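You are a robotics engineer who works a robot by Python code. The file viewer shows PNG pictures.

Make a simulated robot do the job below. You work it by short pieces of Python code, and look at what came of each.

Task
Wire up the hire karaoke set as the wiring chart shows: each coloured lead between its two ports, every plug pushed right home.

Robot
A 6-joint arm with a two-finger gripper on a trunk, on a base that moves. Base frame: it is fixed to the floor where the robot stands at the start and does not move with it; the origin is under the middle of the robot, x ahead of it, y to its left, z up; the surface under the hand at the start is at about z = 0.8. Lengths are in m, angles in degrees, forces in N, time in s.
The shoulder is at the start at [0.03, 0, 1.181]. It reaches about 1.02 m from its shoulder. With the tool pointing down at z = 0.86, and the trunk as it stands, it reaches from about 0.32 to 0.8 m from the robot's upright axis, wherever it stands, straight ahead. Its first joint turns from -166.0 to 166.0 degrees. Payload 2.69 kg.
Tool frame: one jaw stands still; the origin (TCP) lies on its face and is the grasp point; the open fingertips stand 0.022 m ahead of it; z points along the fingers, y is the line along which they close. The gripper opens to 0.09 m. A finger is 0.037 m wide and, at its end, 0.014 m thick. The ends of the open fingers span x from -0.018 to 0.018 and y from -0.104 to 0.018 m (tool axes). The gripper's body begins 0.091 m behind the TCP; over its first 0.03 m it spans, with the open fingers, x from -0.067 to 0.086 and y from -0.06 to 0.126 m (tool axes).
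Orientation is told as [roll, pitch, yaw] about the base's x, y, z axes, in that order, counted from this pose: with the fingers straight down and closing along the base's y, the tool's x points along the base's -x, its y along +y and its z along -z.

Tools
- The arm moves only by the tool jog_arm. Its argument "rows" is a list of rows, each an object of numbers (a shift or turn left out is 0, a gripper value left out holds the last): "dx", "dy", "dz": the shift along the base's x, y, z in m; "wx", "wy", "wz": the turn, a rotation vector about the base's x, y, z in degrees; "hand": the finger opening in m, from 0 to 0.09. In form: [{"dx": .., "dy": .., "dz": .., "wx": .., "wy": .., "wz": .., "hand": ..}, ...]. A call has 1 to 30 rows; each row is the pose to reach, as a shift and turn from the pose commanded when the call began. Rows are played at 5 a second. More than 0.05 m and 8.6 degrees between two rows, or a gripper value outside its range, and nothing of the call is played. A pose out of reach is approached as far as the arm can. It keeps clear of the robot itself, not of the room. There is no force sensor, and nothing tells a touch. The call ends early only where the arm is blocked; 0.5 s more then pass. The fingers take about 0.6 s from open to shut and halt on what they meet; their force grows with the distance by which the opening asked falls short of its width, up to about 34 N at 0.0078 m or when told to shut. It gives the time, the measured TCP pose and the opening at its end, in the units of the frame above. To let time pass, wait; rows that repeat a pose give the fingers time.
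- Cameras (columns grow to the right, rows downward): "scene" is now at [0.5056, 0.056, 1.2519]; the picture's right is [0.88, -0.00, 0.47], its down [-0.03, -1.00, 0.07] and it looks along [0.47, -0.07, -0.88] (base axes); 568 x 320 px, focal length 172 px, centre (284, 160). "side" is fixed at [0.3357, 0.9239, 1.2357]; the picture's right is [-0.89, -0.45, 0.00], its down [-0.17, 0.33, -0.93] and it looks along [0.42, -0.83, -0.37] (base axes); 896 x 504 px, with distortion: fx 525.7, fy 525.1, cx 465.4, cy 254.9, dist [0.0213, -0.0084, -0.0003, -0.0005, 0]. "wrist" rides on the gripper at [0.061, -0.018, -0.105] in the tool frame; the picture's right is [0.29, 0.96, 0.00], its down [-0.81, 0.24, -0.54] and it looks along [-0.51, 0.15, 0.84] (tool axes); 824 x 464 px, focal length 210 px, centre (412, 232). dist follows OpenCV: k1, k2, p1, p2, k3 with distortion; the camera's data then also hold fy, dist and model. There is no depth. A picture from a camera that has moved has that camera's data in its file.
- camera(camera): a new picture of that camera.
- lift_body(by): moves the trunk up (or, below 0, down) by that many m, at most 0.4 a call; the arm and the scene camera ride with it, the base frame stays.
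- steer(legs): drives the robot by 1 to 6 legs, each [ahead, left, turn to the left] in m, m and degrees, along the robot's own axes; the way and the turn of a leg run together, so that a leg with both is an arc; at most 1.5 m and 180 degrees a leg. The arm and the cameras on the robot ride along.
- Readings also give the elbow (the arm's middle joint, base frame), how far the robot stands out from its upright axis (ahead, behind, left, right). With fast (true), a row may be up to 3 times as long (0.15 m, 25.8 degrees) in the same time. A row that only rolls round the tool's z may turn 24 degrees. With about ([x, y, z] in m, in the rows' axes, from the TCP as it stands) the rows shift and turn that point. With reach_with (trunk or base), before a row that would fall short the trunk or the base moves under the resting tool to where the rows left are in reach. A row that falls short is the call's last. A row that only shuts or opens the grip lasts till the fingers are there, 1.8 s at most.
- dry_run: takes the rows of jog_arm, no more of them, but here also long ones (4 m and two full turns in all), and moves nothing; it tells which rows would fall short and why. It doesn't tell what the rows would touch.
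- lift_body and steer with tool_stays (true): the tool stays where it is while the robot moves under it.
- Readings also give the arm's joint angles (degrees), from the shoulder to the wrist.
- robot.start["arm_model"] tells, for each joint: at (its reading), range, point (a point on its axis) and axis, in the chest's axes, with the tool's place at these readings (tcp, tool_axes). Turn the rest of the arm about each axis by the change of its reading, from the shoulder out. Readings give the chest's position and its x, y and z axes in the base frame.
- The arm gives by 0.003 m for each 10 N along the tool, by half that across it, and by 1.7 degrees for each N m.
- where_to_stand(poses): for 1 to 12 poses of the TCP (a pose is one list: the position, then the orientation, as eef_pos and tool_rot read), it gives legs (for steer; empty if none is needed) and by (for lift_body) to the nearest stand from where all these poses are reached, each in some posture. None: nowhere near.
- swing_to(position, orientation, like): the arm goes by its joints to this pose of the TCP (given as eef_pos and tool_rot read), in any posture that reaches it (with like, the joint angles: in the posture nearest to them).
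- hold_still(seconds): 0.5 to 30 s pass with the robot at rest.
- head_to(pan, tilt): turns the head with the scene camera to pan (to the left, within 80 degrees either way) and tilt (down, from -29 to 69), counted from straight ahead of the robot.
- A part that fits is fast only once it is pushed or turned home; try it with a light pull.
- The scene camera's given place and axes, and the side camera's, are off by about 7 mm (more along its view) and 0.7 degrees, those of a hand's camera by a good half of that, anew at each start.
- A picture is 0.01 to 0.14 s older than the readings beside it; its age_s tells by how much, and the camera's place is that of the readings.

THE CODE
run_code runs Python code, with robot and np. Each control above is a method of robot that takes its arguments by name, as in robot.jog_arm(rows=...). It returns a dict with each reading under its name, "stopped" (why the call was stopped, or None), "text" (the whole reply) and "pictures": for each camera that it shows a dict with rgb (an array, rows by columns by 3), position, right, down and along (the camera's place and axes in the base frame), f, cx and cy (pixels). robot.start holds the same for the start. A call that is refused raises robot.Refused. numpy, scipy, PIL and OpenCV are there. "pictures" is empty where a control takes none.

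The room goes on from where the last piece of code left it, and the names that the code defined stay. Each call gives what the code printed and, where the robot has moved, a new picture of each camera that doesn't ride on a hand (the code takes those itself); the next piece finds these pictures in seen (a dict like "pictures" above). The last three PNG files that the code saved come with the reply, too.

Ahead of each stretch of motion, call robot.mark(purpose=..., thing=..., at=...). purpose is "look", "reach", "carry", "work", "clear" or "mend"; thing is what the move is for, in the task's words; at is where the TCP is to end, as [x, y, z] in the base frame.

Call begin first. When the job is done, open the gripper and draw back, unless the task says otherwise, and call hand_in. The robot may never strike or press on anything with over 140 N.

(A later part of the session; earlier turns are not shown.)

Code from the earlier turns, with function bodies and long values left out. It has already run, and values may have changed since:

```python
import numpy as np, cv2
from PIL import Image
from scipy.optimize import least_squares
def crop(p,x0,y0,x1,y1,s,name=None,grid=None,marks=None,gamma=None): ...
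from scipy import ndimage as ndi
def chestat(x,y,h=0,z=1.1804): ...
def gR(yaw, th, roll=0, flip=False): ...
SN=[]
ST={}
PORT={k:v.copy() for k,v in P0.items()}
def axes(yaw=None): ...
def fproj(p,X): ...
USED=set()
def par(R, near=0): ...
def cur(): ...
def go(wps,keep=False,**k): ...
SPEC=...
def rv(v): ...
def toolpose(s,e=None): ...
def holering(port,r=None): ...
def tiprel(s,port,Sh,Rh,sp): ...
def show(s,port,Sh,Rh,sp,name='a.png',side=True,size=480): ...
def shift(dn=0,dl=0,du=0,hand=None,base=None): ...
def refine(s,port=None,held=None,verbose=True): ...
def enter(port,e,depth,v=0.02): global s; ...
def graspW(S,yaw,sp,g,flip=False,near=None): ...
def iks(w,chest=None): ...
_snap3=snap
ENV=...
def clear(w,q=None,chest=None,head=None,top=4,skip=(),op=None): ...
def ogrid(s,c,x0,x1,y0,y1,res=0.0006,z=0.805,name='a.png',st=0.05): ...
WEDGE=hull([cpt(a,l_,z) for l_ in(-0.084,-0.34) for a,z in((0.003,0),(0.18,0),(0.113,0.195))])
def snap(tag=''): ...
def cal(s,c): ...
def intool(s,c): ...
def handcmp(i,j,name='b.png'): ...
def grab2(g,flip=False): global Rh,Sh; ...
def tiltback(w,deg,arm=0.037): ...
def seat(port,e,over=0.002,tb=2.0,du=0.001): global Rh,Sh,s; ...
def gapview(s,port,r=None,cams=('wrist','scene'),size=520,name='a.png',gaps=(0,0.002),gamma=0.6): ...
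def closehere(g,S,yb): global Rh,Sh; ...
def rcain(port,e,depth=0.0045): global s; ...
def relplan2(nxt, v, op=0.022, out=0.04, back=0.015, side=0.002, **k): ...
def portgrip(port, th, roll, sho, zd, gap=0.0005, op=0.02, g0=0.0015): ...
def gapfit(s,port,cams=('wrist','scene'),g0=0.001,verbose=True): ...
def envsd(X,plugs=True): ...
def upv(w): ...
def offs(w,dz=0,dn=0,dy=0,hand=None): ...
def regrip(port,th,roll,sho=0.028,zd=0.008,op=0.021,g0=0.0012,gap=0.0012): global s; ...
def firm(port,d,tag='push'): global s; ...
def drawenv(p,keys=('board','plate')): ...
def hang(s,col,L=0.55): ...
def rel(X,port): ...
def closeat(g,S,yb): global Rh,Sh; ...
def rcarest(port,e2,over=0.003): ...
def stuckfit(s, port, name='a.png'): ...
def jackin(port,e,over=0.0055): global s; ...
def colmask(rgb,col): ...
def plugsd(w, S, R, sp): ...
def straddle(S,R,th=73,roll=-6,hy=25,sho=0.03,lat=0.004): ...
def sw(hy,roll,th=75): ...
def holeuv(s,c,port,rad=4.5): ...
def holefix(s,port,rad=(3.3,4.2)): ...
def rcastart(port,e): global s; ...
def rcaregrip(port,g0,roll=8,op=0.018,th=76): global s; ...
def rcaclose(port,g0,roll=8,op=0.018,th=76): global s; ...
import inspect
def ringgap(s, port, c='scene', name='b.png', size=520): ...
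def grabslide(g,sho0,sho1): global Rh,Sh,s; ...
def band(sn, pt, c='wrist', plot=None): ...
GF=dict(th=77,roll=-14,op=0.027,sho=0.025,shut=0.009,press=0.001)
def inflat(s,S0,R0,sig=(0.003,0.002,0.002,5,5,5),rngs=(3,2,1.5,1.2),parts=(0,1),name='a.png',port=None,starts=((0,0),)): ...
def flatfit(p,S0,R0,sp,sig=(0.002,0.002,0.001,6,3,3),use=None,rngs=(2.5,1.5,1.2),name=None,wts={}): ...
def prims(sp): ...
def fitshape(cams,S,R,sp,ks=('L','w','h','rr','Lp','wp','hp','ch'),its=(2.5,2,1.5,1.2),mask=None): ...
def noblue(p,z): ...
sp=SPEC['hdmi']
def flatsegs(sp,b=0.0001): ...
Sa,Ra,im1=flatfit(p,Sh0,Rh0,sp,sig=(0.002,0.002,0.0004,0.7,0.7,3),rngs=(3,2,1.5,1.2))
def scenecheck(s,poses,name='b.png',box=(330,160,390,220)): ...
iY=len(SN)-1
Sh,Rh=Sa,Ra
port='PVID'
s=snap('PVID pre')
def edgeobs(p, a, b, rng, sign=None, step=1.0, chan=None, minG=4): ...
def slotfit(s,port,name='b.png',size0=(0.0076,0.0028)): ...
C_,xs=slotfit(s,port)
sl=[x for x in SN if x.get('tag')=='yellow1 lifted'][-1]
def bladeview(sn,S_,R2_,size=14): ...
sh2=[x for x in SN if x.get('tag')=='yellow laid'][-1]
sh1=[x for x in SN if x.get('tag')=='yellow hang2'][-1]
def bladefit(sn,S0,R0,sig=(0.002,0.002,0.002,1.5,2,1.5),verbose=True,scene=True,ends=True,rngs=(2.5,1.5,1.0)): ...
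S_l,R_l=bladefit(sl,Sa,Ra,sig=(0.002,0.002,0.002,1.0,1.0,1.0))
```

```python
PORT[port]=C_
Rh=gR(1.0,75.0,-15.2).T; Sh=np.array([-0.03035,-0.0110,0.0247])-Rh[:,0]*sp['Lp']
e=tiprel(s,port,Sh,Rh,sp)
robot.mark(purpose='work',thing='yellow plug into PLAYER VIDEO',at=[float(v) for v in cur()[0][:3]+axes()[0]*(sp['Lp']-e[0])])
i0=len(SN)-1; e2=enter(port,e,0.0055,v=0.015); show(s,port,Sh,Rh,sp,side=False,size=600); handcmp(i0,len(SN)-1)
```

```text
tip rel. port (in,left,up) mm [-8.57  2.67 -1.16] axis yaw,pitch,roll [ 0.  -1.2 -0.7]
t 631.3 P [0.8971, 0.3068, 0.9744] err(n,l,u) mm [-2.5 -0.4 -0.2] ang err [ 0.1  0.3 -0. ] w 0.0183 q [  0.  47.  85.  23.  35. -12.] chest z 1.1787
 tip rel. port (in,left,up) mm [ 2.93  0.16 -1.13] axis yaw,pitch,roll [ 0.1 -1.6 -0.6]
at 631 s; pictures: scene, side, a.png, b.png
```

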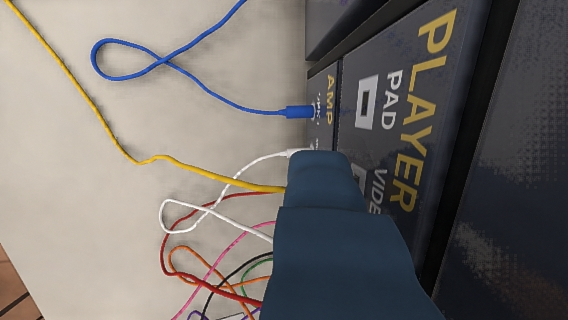

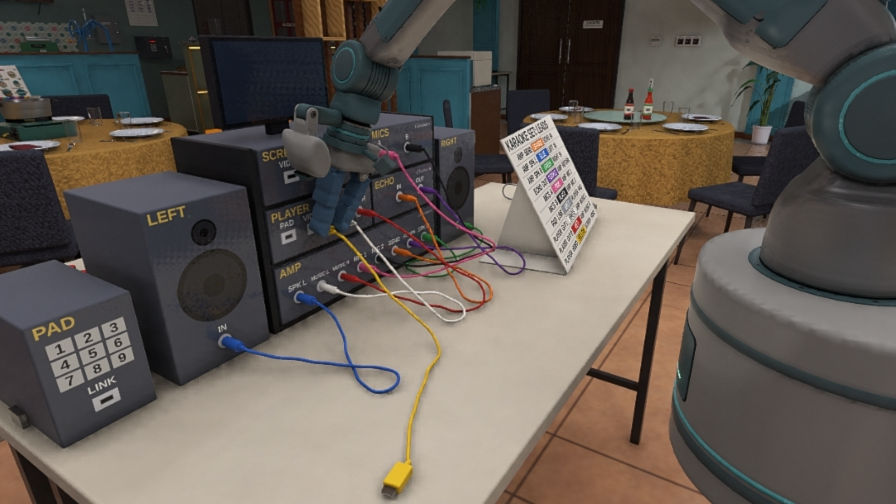

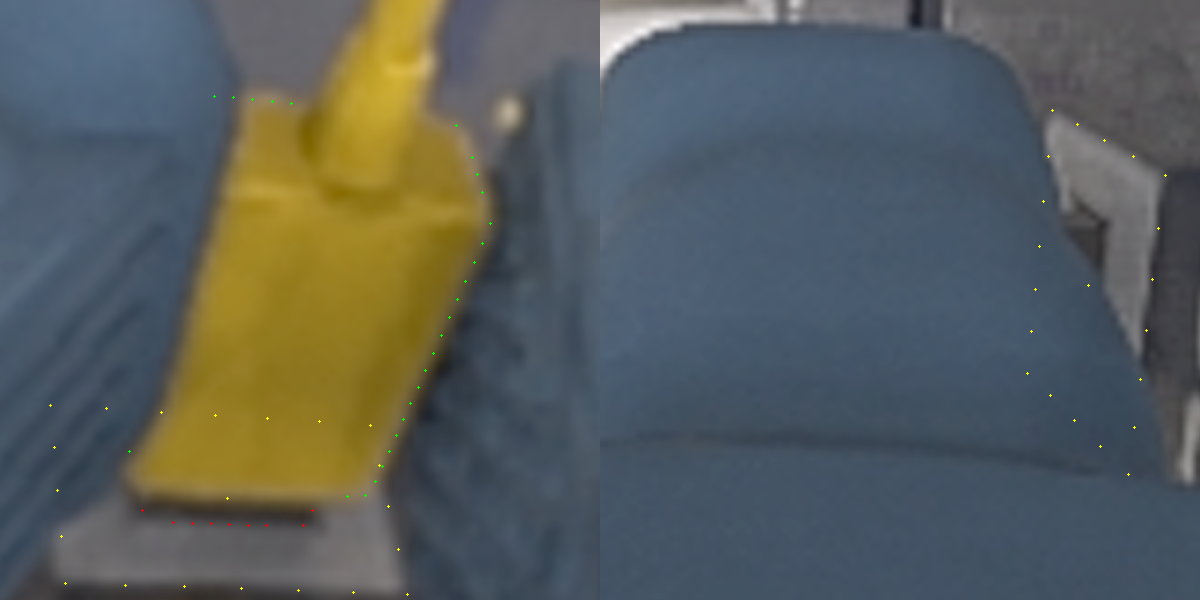

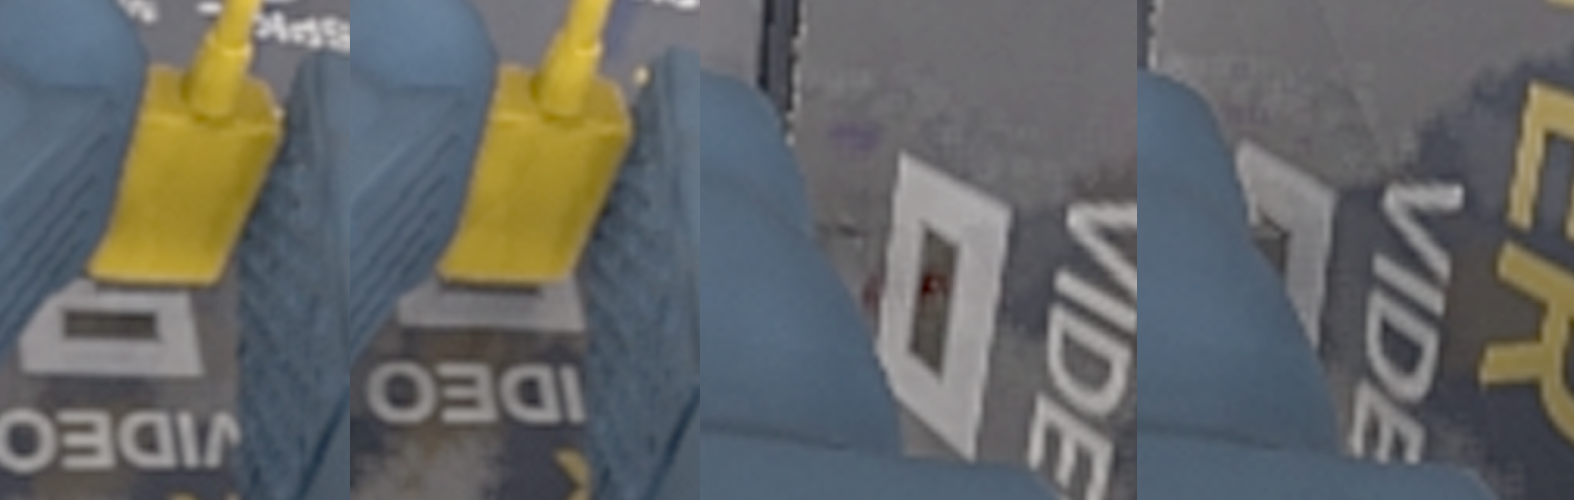

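```python
def flatgap(s,port,name='a.png'):
    P_,R_=toolpose(s); n,l,u=axes(); p=cal(s,'wrist'); S_=P_+R_@Sh
    ims=[]; c=fproj(p,PORT[port]); x0,y0=int(c[0])-26,int(c[1])-22; im=np.ascontiguousarray(crop(p,x0,y0,x0+52,y0+44,11,gamma=0.7)); T=lambda q:((q-[x0,y0]+0.5)*11-0.5).round().astype(np.int32)
    for g,col in((0,(0,255,0)),(0.002,(255,0,0))):
        for y in np.linspace(-0.008,0.008,9): cv2.circle(im,tuple(int(v) for v in T(fproj(p,PORT[port]-n*g+l*y+u*sp['h']))),1,col,-1)
    for q in fproj(p,holering(port)): cv2.circle(im,tuple(int(v) for v in T(q)),1,(255,255,0),-1)
    # front top edge of the body against the white frame's top edge, on the panel's plane
    t=np.arange(-0.002,0.0135,0.00005); vals=[]
    for y in np.linspace(-0.006,0.006,7):
        uv=fproj(p,PORT[port]+l*y+u*t[:,None]); vals.append(np.stack([ndi.map_coordinates(p['rgb'][...,k].astype(float),[uv[:,1],uv[:,0]],order=3) for k in range(3)],1))
    v=np.mean(vals,0); ye=v@[0.5,0.5,-1]; gy=-np.gradient(ndi.gaussian_filter1d(ye,4)); gb=-np.gradient(ndi.gaussian_filter1d(v[:,2],4))
    t1=t[gy.argmax()]; m=t>0.008; t2=t[m][gb[m].argmax()]; d=PORT[port]-p['position']; k=-(d@u)/(d@n)
    print(' body edge at %.2f, frame edge at %.2f mm; gap about %.2f mm'%(t1*1000,t2*1000,((sp['h']-t1)+(t2-0.0092))/k*1000))
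    if name: Image.fromarray(im).save(name)
    return im
n,l,u=axes(); lag0=(ST['cmd'][0]-toolpose(s)[0])@n; i0=len(SN)-1
go([shift(0.003,0,0.0007),shift(sp['Lp']-e2[0]+0.0045-lag0,0,0.0007)],v=0.025,ta=0.2,keep=True)
s=snap(port+' home'); refine(s,None,(Sh,Rh,sp),verbose=False); e3=tiprel(s,port,Sh,Rh,sp); print('cmd',((ST['cmd'][0]-toolpose(s)[0])@np.c_[n,l,u]*1000).round(1),s['r']['width'])
flatgap(s,port); handcmp(i0,len(SN)-1)
```

```text
t 632.1 P [0.9018, 0.3069, 0.9747] err(n,l,u) mm [-6.5  0.2 -0.6] ang err [-0.   0.7  0.2] w 0.0183 q [  0.  48.  83.  22.  37. -11.] chest z 1.1782
 tip rel. port (in,left,up) mm [ 8.87  0.31 -0.85] axis yaw,pitch,roll [ 0.  -2.  -0.6]
cmd [ 5.4 -0.5  0.9] 0.0183
 body edge at 4.60, frame edge at 8.95 mm; gap about 1.06 mm
at 632 s; pictures: scene, side, a.png, b.png
```

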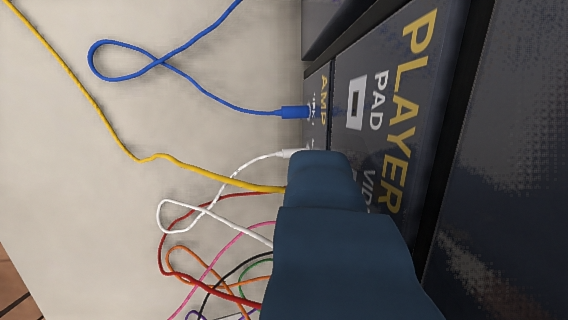

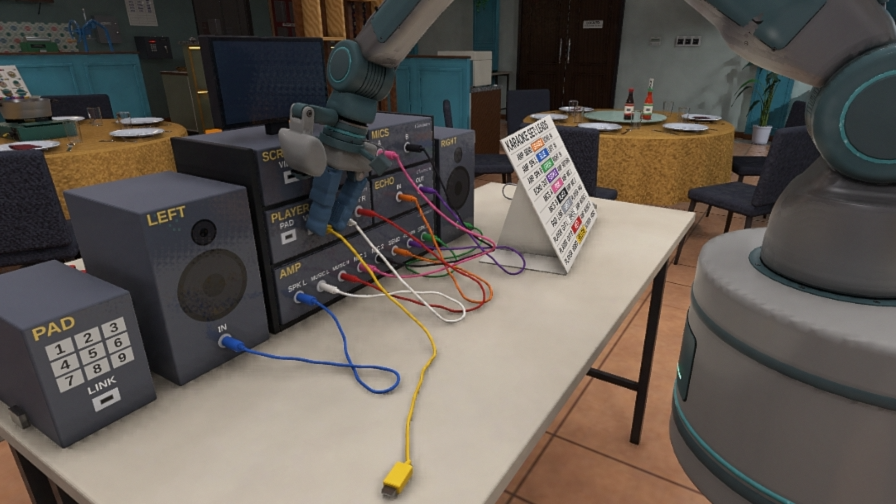

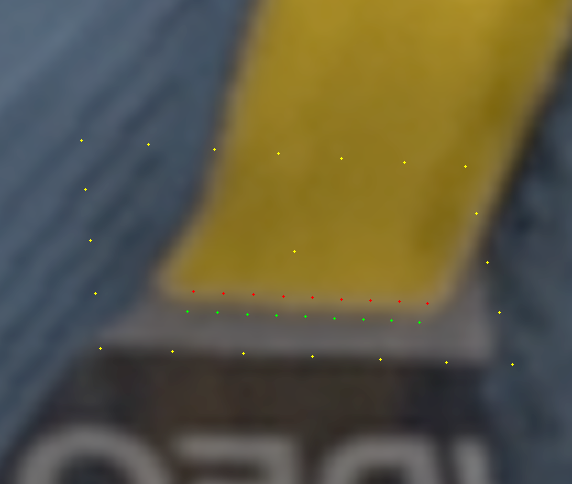

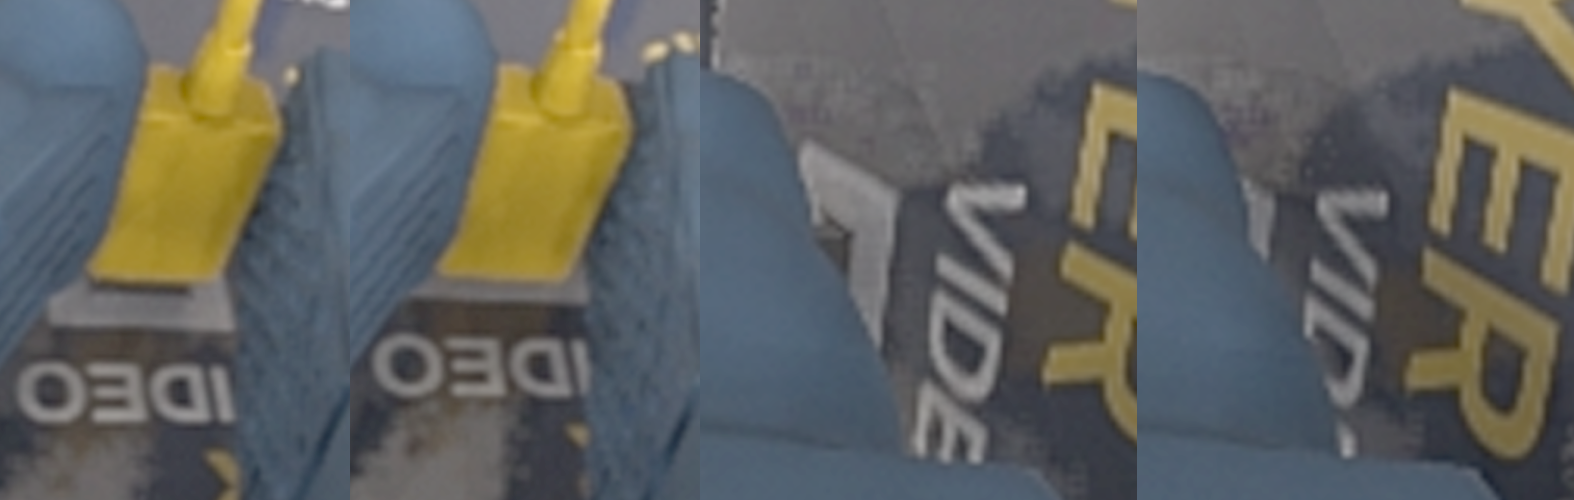

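```python
def flatpush(port,d,tag,dl=0,du=0):
    global s
    n,l,u=axes(); i0=len(SN)-1; P_a=toolpose(s)[0]; ga=flatgap(s,port,None)
    go([shift(d,dl,du)],v=0.03,ta=0.2,keep=True); s=snap(port+' '+tag); refine(s,None,(Sh,Rh,sp),verbose=False); tiprel(s,port,Sh,Rh,sp)
    mv=(toolpose(s)[0]-P_a)@n; lag=(ST['cmd'][0]-toolpose(s)[0])@n; print(' moved mm %.2f'%(mv*1000),'cmd',((ST['cmd'][0]-toolpose(s)[0])@np.c_[n,l,u]*1000).round(1),s['r']['width'])
    Image.fromarray(np.hstack([ga,flatgap(s,port,None)])).save('a.png'); handcmp(i0,len(SN)-1); return mv,lag
mv,lag=flatpush(port,0.0027,'push2',0.0003,-0.0003)
```

```text
body edge at 4.60, frame edge at 8.95 mm; gap about 1.06 mm
t 632.7 P [0.9019, 0.3068, 0.9747] err(n,l,u) mm [-9.1 -0.2 -0.3] ang err [0.1 0.8 0.1] w 0.0179 q [  0.  49.  82.  22.  37. -10.] chest z 1.1774
 tip rel. port (in,left,up) mm [ 8.67  0.29 -0.51] axis yaw,pitch,roll [ 0.2 -2.1 -0.6]
 moved mm -0.16 cmd [ 8.3 -0.1  0.1] 0.0179
 body edge at 4.80, frame edge at 9.15 mm; gap about 1.05 mm
at 633 s; pictures: scene, side, a.png, b.png
```

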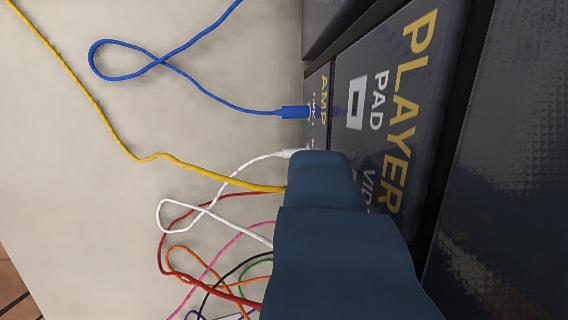

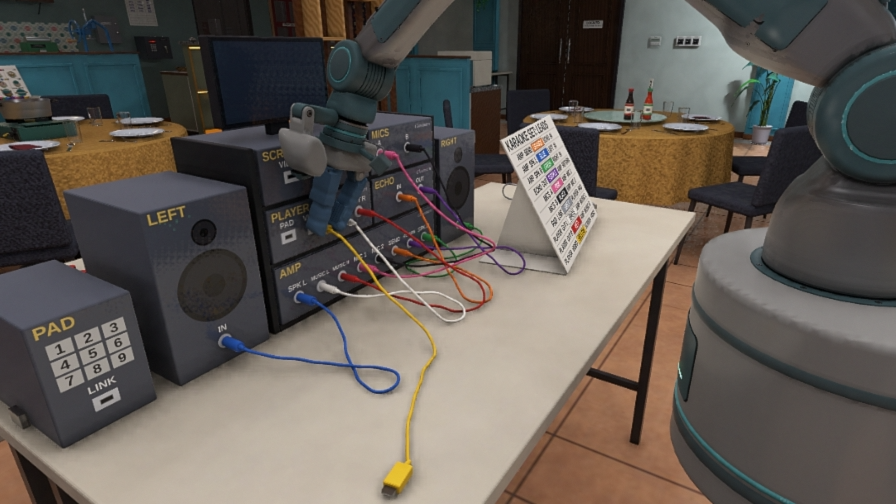

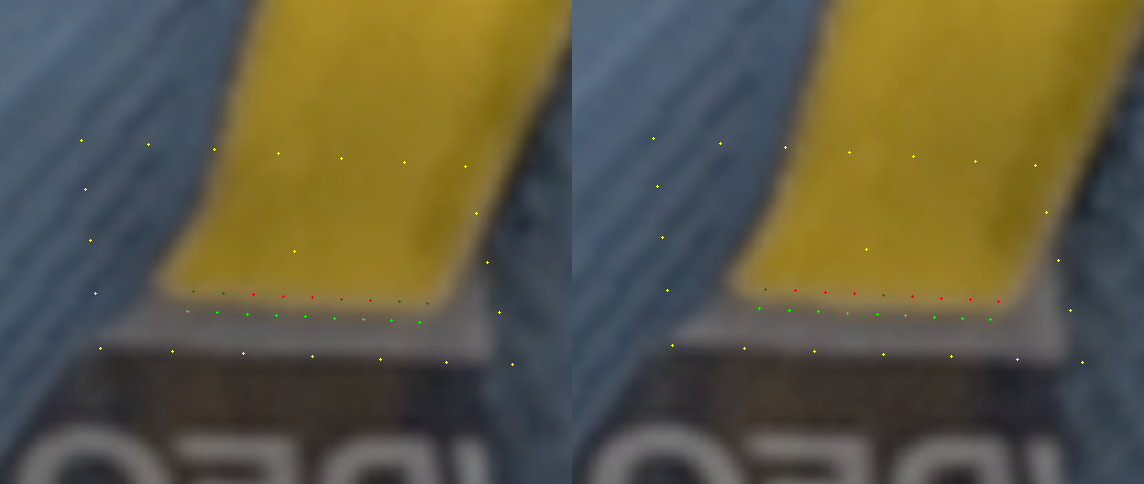

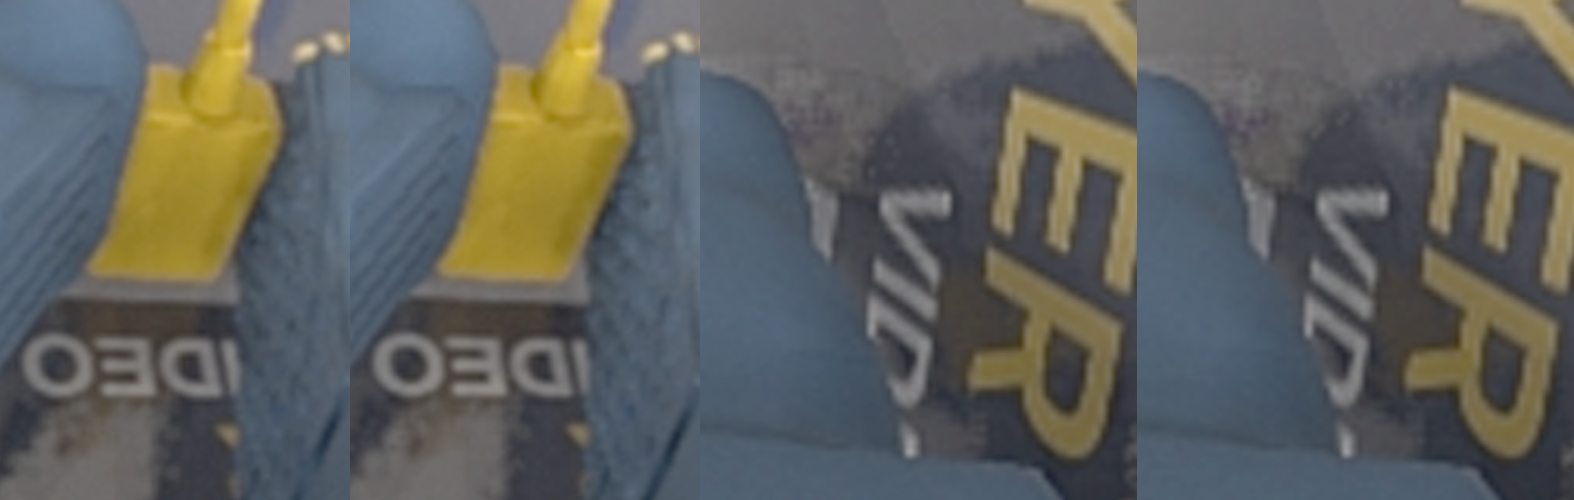

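```python
for i,sn in enumerate(SN):
    t=sn.get('tag','')
    if any(k in t for k in('home','push','firm')):
        P_,R_=toolpose(sn); w=np.r_[P_,par(R_),0.018 if 'PVID' in t else 0.011]; o=[x for x in clear(w,top=12) if x[2] in('stack','spkL','spkR') ][:3]; print(i,t,par(R_).round(1),o)
print(sp); crop(cal(s,'side'),280,120,400,250,8,'a.png')
```

```text
10 blue SPKL home [-3.2 78.2  0.2] [(0.0, 'teal', 'stack'), (5.1, 'fix', 'stack'), (6.8, 'mov', 'stack')]
17 LIN home [ 2.  77.5 -0.5] [(0.9, 'teal', 'spkL'), (5.5, 'mov', 'spkL'), (6.8, 'fix', 'spkL')]
52 RIN home [-3.1 76.6 46.7] [(6.5, 'fix', 'spkR'), (9.2, 'teal', 'spkR'), (9.2, 'teal', 'stack')]
62 SPKR home [ 4.6 82.3 24.7] [(3.6, 'teal', 'stack'), (8.9, 'mov', 'stack'), (11.2, 'fix', 'stack')]
74 RET home [-4.1 78.4  8. ] [(5.7, 'teal', 'stack'), (10.4, 'fix', 'stack'), (12.6, 'mov', 'stack')]
87 EOUT home [-4.9 77.3 13.6] [(6.9, 'teal', 'stack'), (9.0, 'fix', 'stack'), (12.0, 'mov', 'stack')]
89 EOUT push2 [-5.1 76.  13.8] [(5.6, 'fix', 'stack'), (6.2, 'teal', 'stack'), (8.9, 'mov', 'stack')]
90 EOUT firm again [-5.1 75.9 13.8] [(5.2, 'fix', 'stack'), (6.0, 'teal', 'stack'), (8.6, 'mov', 'stack')]
94 RET push5 [-5.7 76.3 29.8] [(6.0, 'teal', 'stack'), (6.3, 'fix', 'stack'), (9.9, 'mov', 'stack')]
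95 RET push8 [-5.8 76.3 29.8] [(4.9, 'teal', 'stack'), (5.5, 'fix', 'stack'), (9.1, 'mov', 'stack')]
99 SPKR push [-5.6 64.2 35. ] [(7.5, 'fix', 'stack'), (12.8, 'mov', 'stack')]
100 SPKR push2 [-5.9 64.2 35.1] [(7.2, 'fix', 'stack'), (12.7, 'mov', 'stack')]
115 SEND home [-2.4 76.4 10.8] [(2.3, 'teal', 'stack'), (2.8, 'fix', 'stack'), (4.6, 'mov', 'stack')]
118 SEND push [-5.5 76.6  9.7] [(6.6, 'teal', 'stack'), (7.3, 'fix', 'stack'), (10.7, 'mov', 'stack')]
119 SEND push2 [-5.5 76.7  9.7] [(3.7, 'teal', 'stack'), (4.6, 'fix', 'stack'), (8.0, 'mov', 'stack')]
127 EIN home [-4.1 78.3  8. ] [(2.8, 'teal', 'stack'), (7.2, 'fix', 'stack'), (9.4, 'mov', 'stack')]
130 EIN push [-5.2 76.5  8.1] [(6.0, 'teal', 'stack'), (6.5, 'fix', 'stack'), (9.8, 'mov', 'stack')]
137 MIC2 home [-3.9 78.3 12.1] [(0.5, 'teal', 'stack'), (4.8, 'fix', 'stack'), (6.9, 'mov', 'stack')]
147 MB home [-3.2 79.8  5.6] [(6.8, 'fix', 'stack'), (8.1, 'mov', 'stack'), (46.8, 'head', 'stack')]
155 MA home [-3.8 71.5  3.8] [(4.8, 'fix', 'stack'), (8.2, 'mov', 'stack'), (52.8, 'head', 'stack')]
164 MIC1 home [-4.2 68.4  9.7] [(14.9, 'fix', 'stack'), (18.9, 'mov', 'stack')]
165 MIC1 push2 [-4.2 68.4  9.7] [(14.4, 'fix', 'stack'), (18.5, 'mov', 'stack')]
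178 MUSR push [-5.9 76.6  7.8] [(5.8, 'teal', 'stack'), (6.8, 'fix', 'stack'), (10.5, 'mov', 'stack')]
180 MUSR push2 [-5.9 76.7  7.9] [(5.5, 'teal', 'stack'), (6.7, 'fix', 'stack'), (10.3, 'mov', 'stack')]
190 OUTR push [-5.3 76.7  8. ] [(5.1, 'teal', 'stack'), (5.9, 'fix', 'stack'), (9.3, 'mov', 'stack')]
199 MUSL push [-5.6 76.3  4.1] [(5.5, 'teal', 'stack'), (5.7, 'fix', 'stack'), (9.2, 'mov', 'stack')]
208 OUTL push [-5.3 76.6  4.2] [(5.1, 'teal', 'stack'), (5.9, 'fix', 'stack'), (9.2, 'mov', 'stack')]
209 OUTL push2 [-5.4 76.8  4.1] [(3.6, 'teal', 'stack'), (4.7, 'fix', 'stack'), (8.0, 'mov', 'stack')]
219 PVID home [ -4.9  77.1 -14.6] [(1.9, 'teal', 'stack'), (4.1, 'fix', 'stack'), (6.8, 'mov', 'stack')]
220 PVID push2 [ -4.8  77.2 -14.6] [(1.8, 'teal', 'stack'), (4.3, 'fix', 'stack'), (7.0, 'mov', 'stack')]
{'L': 0.0297, 'w': 0.0098, 'h': 0.0058, 'Lp': 0.0099, 'wp': 0.007, 'hp': 0.0022, 'rr': 0.0015, 'ch': 0.0008}
at 633 s; pictures: a.png
```

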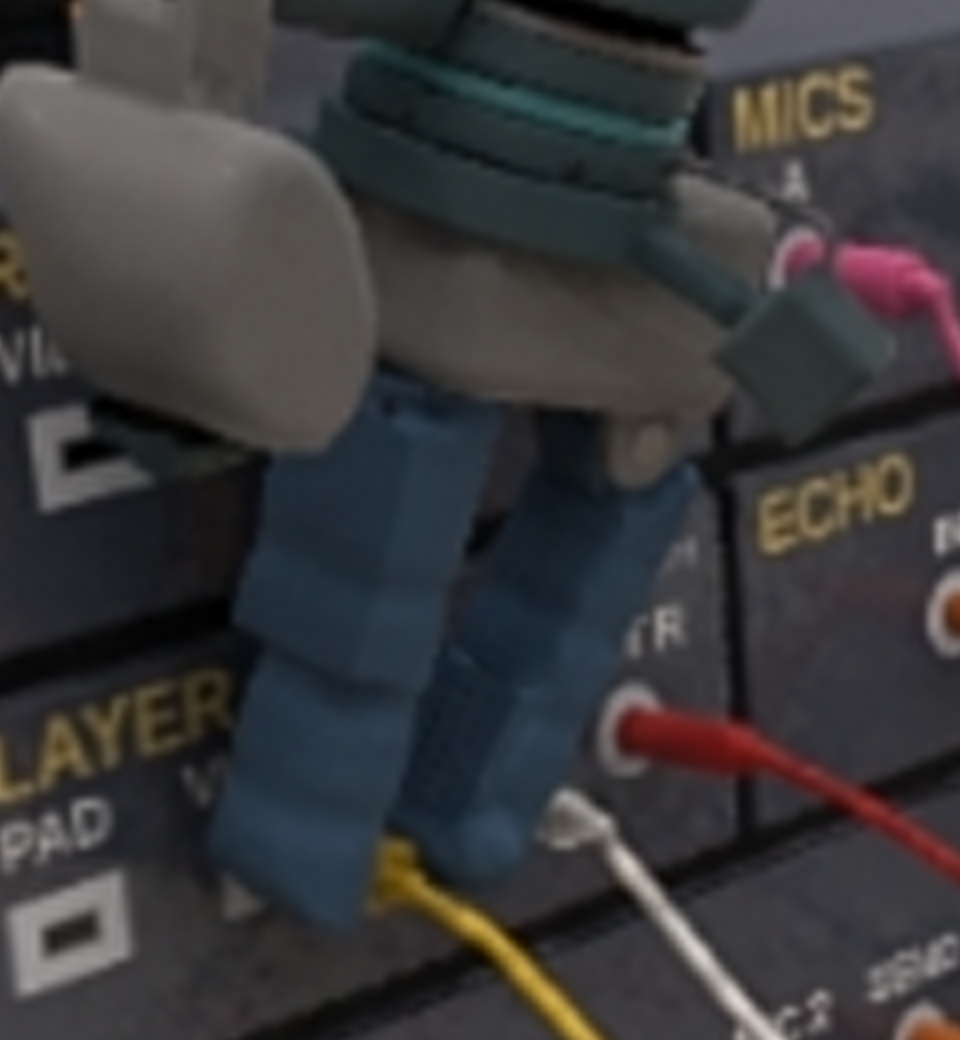

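```python
n,l,u=axes(); c,Pc,Rc=cur(); lagv=Pc-toolpose(s)[0]; piv=PORT[port]+lagv
Q=rv(-l*np.radians(2.2)); Pn=piv+Q@(Pc-piv)-n*0.0005; w=np.r_[Pn,par(Q@Rc),c[6]]; print(c.round(4),w.round(4))
i0=len(SN)-1; ga=flatgap(s,port,None)
go([w],v=0.03,w=8,ta=0.2,keep=True); s=snap(port+' push3'); refine(s,None,(Sh,Rh,sp),verbose=False); tiprel(s,port,Sh,Rh,sp); print('cmd',((ST['cmd'][0]-toolpose(s)[0])@np.c_[n,l,u]*1000).round(1),s['r']['width'])
P_,R_=toolpose(s); print(clear(np.r_[P_,par(R_),0.018])); Image.fromarray(np.hstack([ga,flatgap(s,port,None)])).save('a.png'); handcmp(i0,len(SN)-1)
```

```text
[  0.911    0.3061   0.975   -4.7986  76.3515 -14.5948   0.008 ] [  0.9098   0.3062   0.9739  -4.2265  74.0786 -14.5593   0.008 ]
 body edge at 4.80, frame edge at 9.15 mm; gap about 1.05 mm
t 633.7 P [0.9017, 0.3078, 0.9746] err(n,l,u) mm [-8.2  0.8  0.7] ang err [-0.1  1.1  0. ] w 0.0182 q [  0.  48.  84.  24.  34. -12.] chest z 1.1774
 tip rel. port (in,left,up) mm [ 8.87  0.27 -0.31] axis yaw,pitch,roll [ 0.2 -0.1 -0.7]
cmd [ 7.5 -0.1  0.2] 0.0182
[(4.3, 'fix', 'stack'), (5.6, 'teal', 'stack'), (7.0, 'mov', 'stack'), (14.4, 'mov', 'OUTL')]
 body edge at 4.70, frame edge at 9.05 mm; gap about 1.13 mm
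at 634 s; pictures: scene, side, a.png, b.png
```

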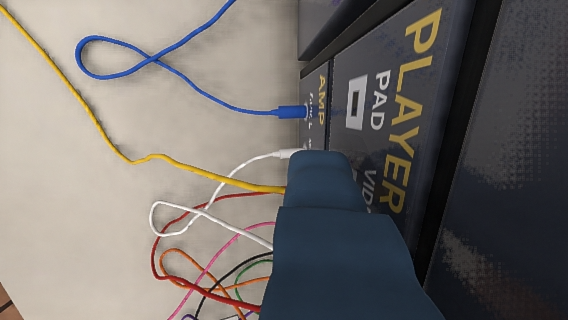

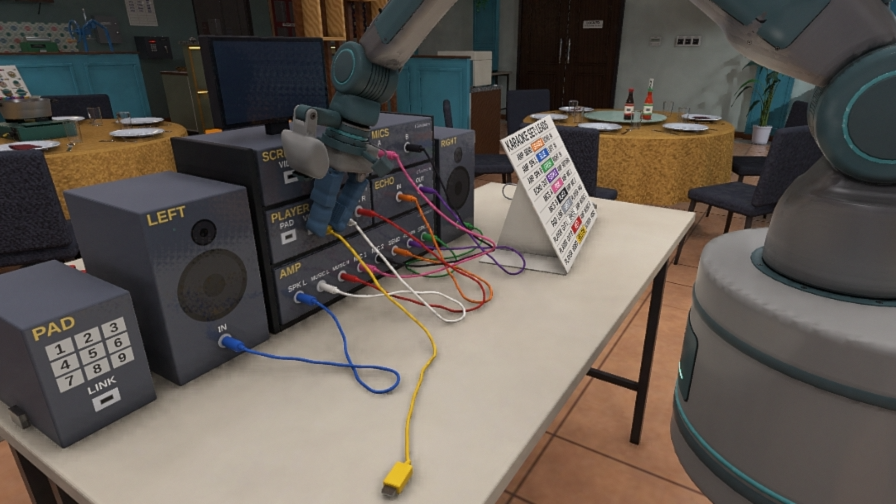

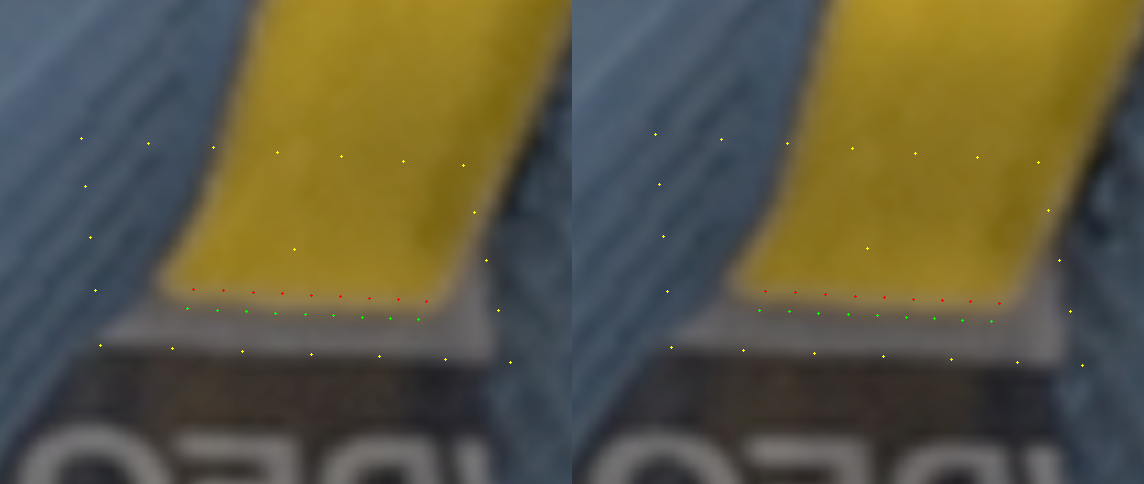

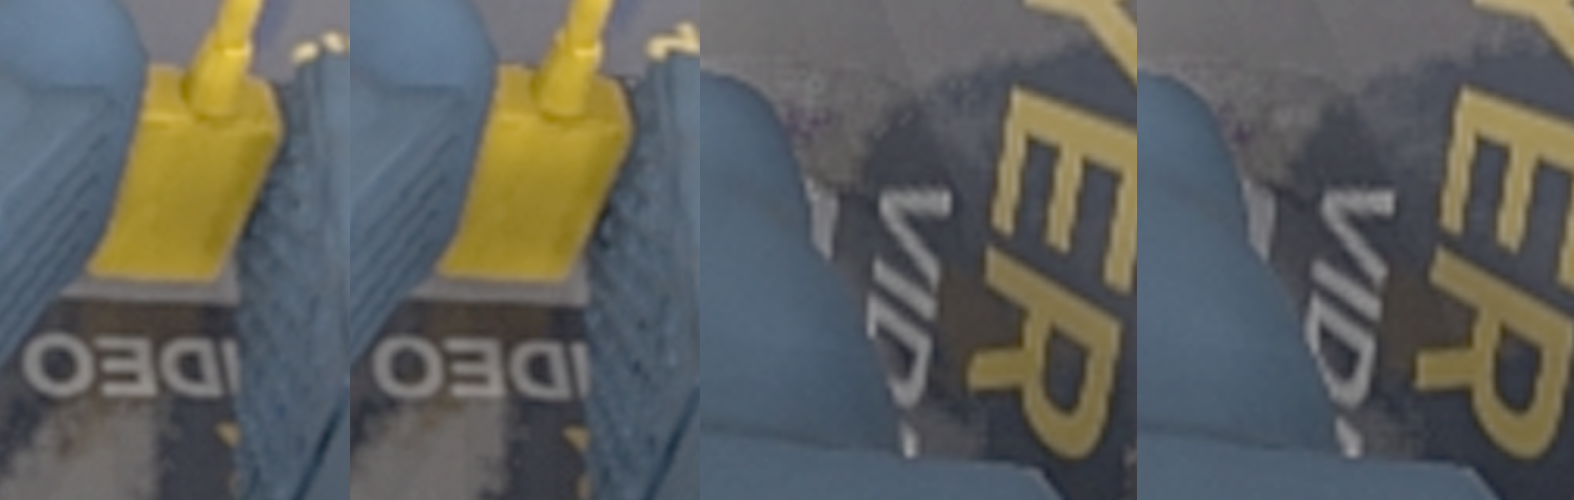

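```python
lag=(ST['cmd'][0]-toolpose(s)[0])@n; mv,lag=flatpush(port,-lag-0.0025,'pull')
```

```text
body edge at 4.70, frame edge at 9.05 mm; gap about 1.13 mm
t 634.6 P [0.9013, 0.3077, 0.9744] err(n,l,u) mm [1.4 0.6 0.5] ang err [ 0.3 -0.   0. ] w 0.0182 q [  0.  47.  86.  25.  32. -14.] chest z 1.1784
 tip rel. port (in,left,up) mm [ 8.92  0.21 -0.08] axis yaw,pitch,roll [ 0.2  0.9 -0.7]
 moved mm -0.28 cmd [-2.2 -0.   0.6] 0.0182
 body edge at 4.60, frame edge at 9.05 mm; gap about 1.29 mm
at 635 s; pictures: scene, side, a.png, b.png
```

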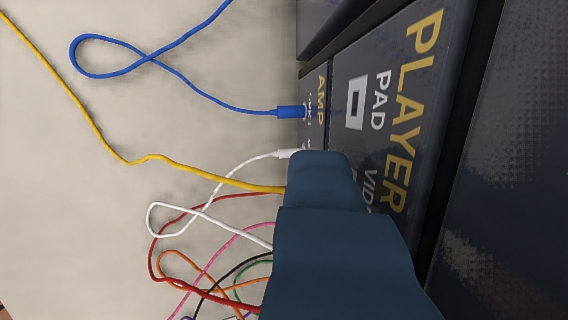

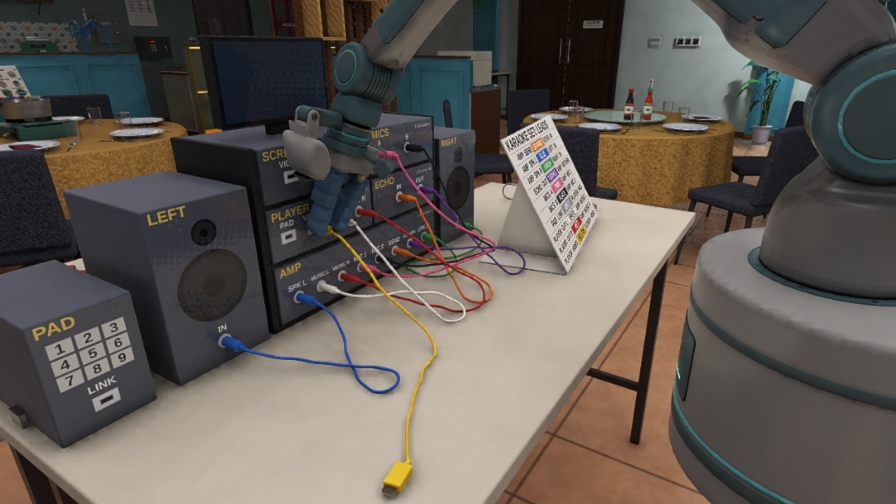

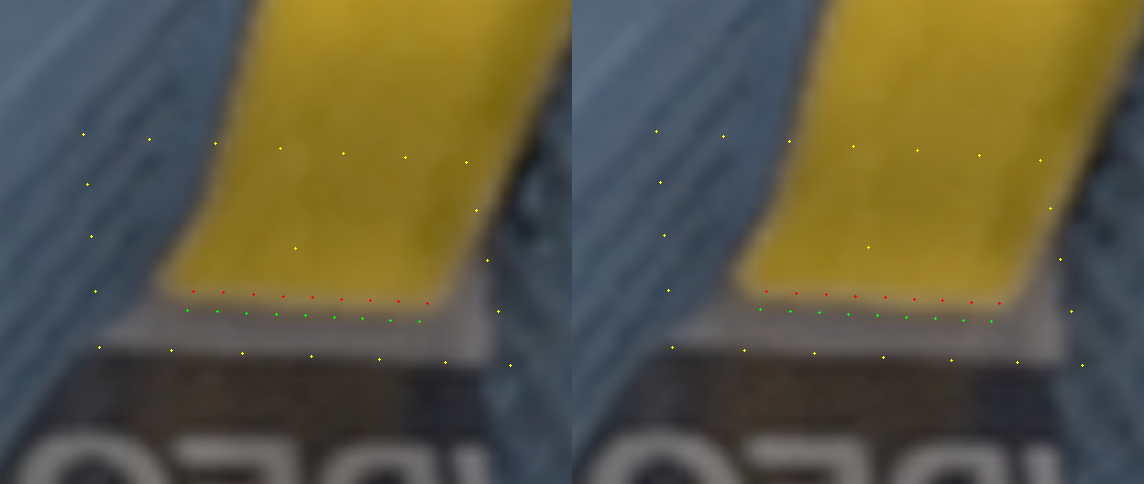

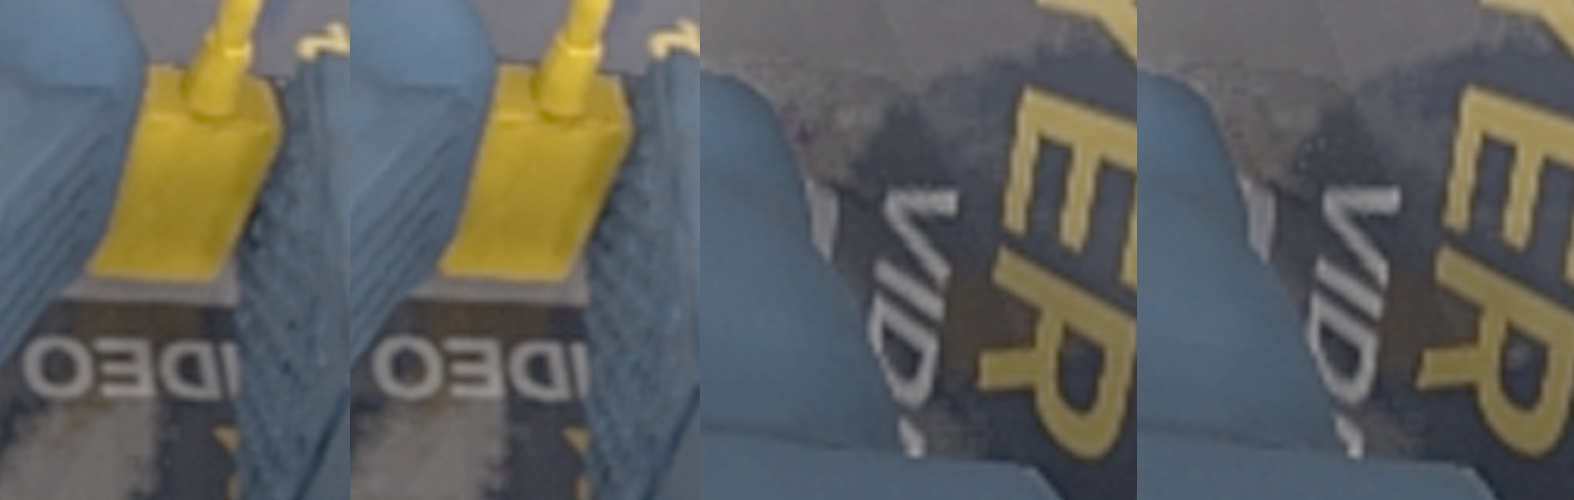

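```python
USED.add('PVID')
ims=[]
for i in (102,105,106,107,108):
    sn=SN[i]; P_,R_=toolpose(sn); print(i,sn.get('tag'),P_.round(3),par(R_).round(0),sn['r']['robot x, y, heading'],sn['r']['chest position'])
    ims.append(np.hstack([ogrid(sn,c,0.5,1.05,-0.68,-0.3,res=0.0011,z=0.805,name=None) for c in('wrist','scene')]))
Image.fromarray(np.vstack([np.hstack(ims[:2]),np.hstack(ims[2:4]),np.hstack([ims[4],ims[4]*0])])).save('a.png'); print(ENV.keys())
```

```text
102 orange far [ 0.839 -0.617  1.207] [-1. 84.  0.] [0.1895, -0.3894, -1.1] [0.1963, -0.3868, 1.1693]
105 orange1 lifted [ 0.945 -0.477  0.899] [ 14.  80. -18.] [0.1895, -0.3891, -1.1] [0.1975, -0.3873, 1.1114]
106 orange mid [ 0.818 -0.53   1.22 ] [ 5. 58. -0.] [0.1895, -0.3891, -1.1] [0.1961, -0.3863, 1.1107]
107 orange high [ 0.821 -0.53   1.601] [-5. 26. -0.] [0.1895, -0.3891, -1.1] [0.1959, -0.3872, 1.1101]
108 orange high2 [ 0.821 -0.53   1.601] [-5. 26. -0.] [0.1895, -0.3891, -1.1] [0.1959, -0.3872, 1.1101]
dict_keys(['stack', 'spkR', 'spkL', 'pad', 'board', 'plate', 'table', 'mon'])
at 635 s; pictures: a.png
```

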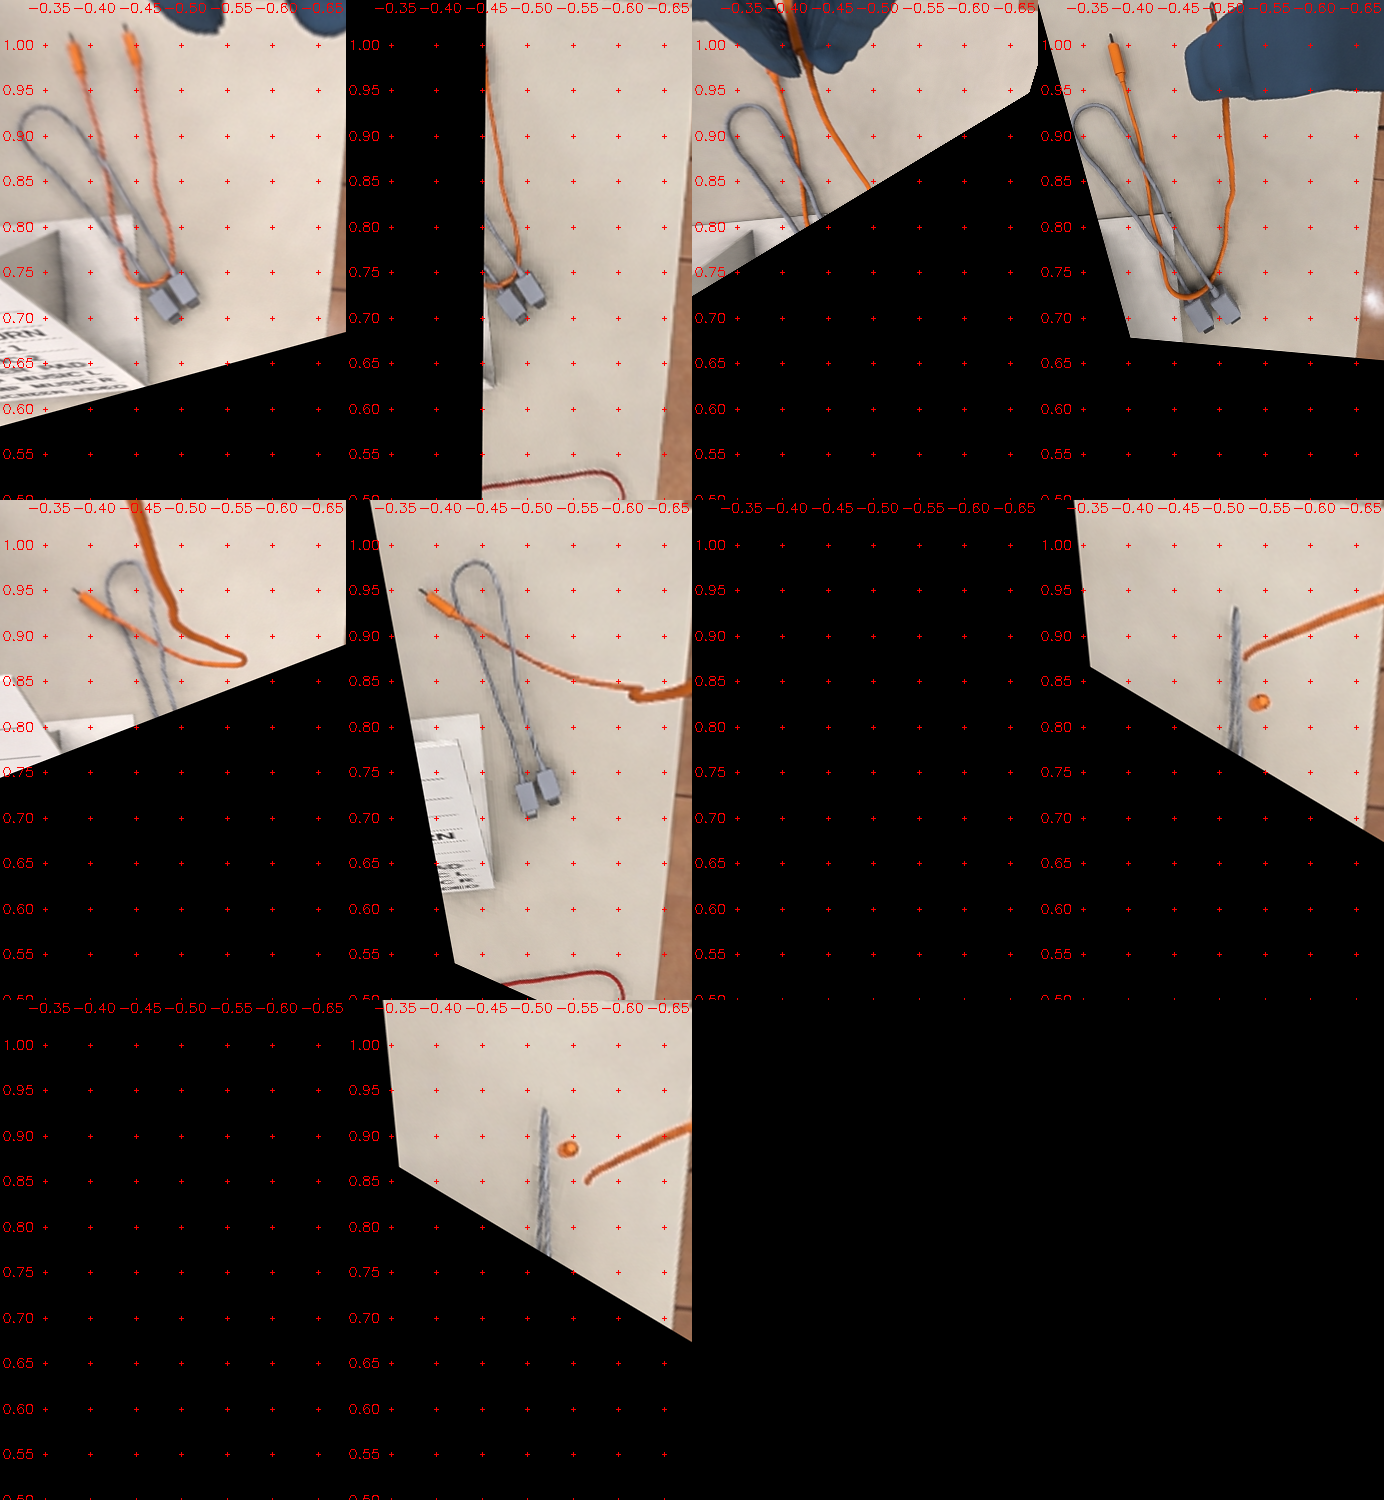

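```python
print({k:ENV[k] for k in('board','plate','spkR')}); print(WEDGE)
spu=dict(SPEC['usb'],w=0.009,h=0.005)
for Sg in ([0.69,-0.52,0.805],[0.66,-0.55,0.805]):
  for by in (-0.385,-0.30):
    ch=chestat(0.19,by,-0.5,1.178)
    for hd in (-180,-160,180):
        A,G,R_=graspW(np.array(Sg),hd,spu,GF,near=hd); qs=iks(G,ch)
        print(Sg[:2],by,hd,[(q.round(0).tolist(),[x for x in clear(A,q,ch,top=8) if x[2]!='table'][:2]) for q in qs])
for i in range(107,112):
    sn=SN[i]; P_,R_=toolpose(sn); print(i,sn.get('tag'),P_.round(3),par(R_).round(0),sn['r']['robot x, y, heading'])
ims=[crop(SN[i][c],0,0,*SN[i][c]['rgb'].shape[1::-1],800/SN[i][c]['rgb'].shape[1])[:450] for i in (108,109) for c in('wrist','scene')]
Image.fromarray(np.vstack([np.hstack(ims[:2]),np.hstack(ims[2:])])).save('a.png'); crop(cal(s,'scene'),0,0,10,10,1); _=ogrid(sh1,'scene',0.4,1.05,-0.7,-0.2,res=0.001,name='b.png')
```

```text
{'board': (array([ 0.68  , -0.2429,  0.93  ]), array([[ 0.8636, -0.0958,  0.4949],
       [ 0.0832,  0.9954,  0.0477],
       [-0.4972,  0.    ,  0.8676]]), array([0.004 , 0.209 , 0.1528])), 'plate': (array([ 0.7004, -0.2409,  0.802 ]), array([[ 0.9954, -0.0958,  0.    ],
       [ 0.0958,  0.9954,  0.    ],
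       [ 0.    ,  0.    ,  1.    ]]), array([0.095, 0.207, 0.002])), 'spkR': (array([ 0.9712, -0.1508,  0.923 ]), array([[ 0.9955,  0.0945,  0.    ],
       [-0.0945,  0.9955, -0.    ],
       [-0.    ,  0.    ,  1.    ]]), array([0.085, 0.075, 0.123]))}
[[ 0.0958 -0.9954 -0.     -0.435 ]
 [-0.0958  0.9954 -0.      0.18  ]
 [-0.867  -0.0835  0.4913  0.1139]
 [-0.867  -0.0835  0.4913  0.1139]
 [ 0.      0.     -1.      0.8   ]
 [ 0.      0.     -1.      0.8   ]
 [ 0.9414  0.0906  0.3249 -0.9778]
 [ 0.9414  0.0906  0.3249 -0.9778]]
[0.69, -0.52] -0.385 -180 [([8.0, 57.0, 97.0, -24.0, 41.0, -167.0], [(-0.3, 'j5', 'board'), (1.2, 'body', 'board')]), ([8.0, 57.0, 97.0, 156.0, -41.0, 13.0], [(-0.3, 'j5', 'board'), (1.2, 'body', 'board')])]
[0.69, -0.52] -0.385 -160 [([6.0, 55.0, 102.0, 146.0, -35.0, 6.0], [(-4.0, 'body', 'board'), (-3.8, 'j5', 'board')])]
[0.69, -0.52] -0.385 180 [([8.0, 57.0, 97.0, -24.0, 41.0, -167.0], [(-0.3, 'j5', 'board'), (1.2, 'body', 'board')]), ([8.0, 57.0, 97.0, 156.0, -41.0, 13.0], [(-0.3, 'j5', 'board'), (1.2, 'body', 'board')])]
[0.69, -0.52] -0.3 -180 [([17.0, 59.0, 93.0, 154.0, -42.0, 6.0], [(-3.7, 'j5', 'board'), (1.2, 'body', 'board')])]
[0.69, -0.52] -0.3 -160 [([15.0, 56.0, 99.0, 144.0, -34.0, -2.0], [(-4.0, 'body', 'board'), (-2.4, 'j5', 'board')])]
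[0.69, -0.52] -0.3 180 [([17.0, 59.0, 93.0, 154.0, -42.0, 6.0], [(-3.7, 'j5', 'board'), (1.2, 'body', 'board')])]
[0.66, -0.55] -0.385 -180 [([12.0, 55.0, 102.0, 152.0, -38.0, 13.0], [(2.3, 'j5', 'board'), (12.9, 'body', 'board')]), ([12.0, 55.0, 102.0, -28.0, 37.0, -167.0], [(2.1, 'j5', 'board'), (12.9, 'body', 'board')])]
[0.66, -0.55] -0.385 -160 [([10.0, 54.0, 107.0, 141.0, -31.0, 7.0], [(-3.7, 'body', 'board'), (6.3, 'j5', 'board')])]
[0.66, -0.55] -0.385 180 [([12.0, 55.0, 102.0, 152.0, -38.0, 13.0], [(2.3, 'j5', 'board'), (12.9, 'body', 'board')]), ([12.0, 55.0, 102.0, -28.0, 37.0, -167.0], [(2.1, 'j5', 'board'), (12.9, 'body', 'board')])]
[0.66, -0.55] -0.3 -180 [([20.0, 57.0, 97.0, 151.0, -39.0, 6.0], [(5.5, 'j5', 'board'), (12.9, 'body', 'board')])]
[0.66, -0.55] -0.3 -160 [([19.0, 55.0, 103.0, 140.0, -31.0, -1.0], [(-3.7, 'body', 'board'), (2.7, 'j5', 'board')])]
[0.66, -0.55] -0.3 180 [([20.0, 57.0, 97.0, 151.0, -39.0, 6.0], [(5.5, 'j5', 'board'), (12.9, 'body', 'board')])]
107 orange high [ 0.821 -0.53   1.601] [-5. 26. -0.] [0.1895, -0.3891, -1.1]
108 orange high2 [ 0.821 -0.53   1.601] [-5. 26. -0.] [0.1895, -0.3891, -1.1]
109 orange drv [0.827 0.186 1.644] [-4. 26. -0.] [0.1758, 0.3372, -0.4]
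110 orange hang [0.827 0.186 1.524] [-4. 26. -0.] [0.1758, 0.337, -0.4]
111 orange laid [0.75  0.11  0.919] [-5. 78.  8.] [0.1758, 0.337, -0.4]
at 635 s; pictures: a.png, b.png
```

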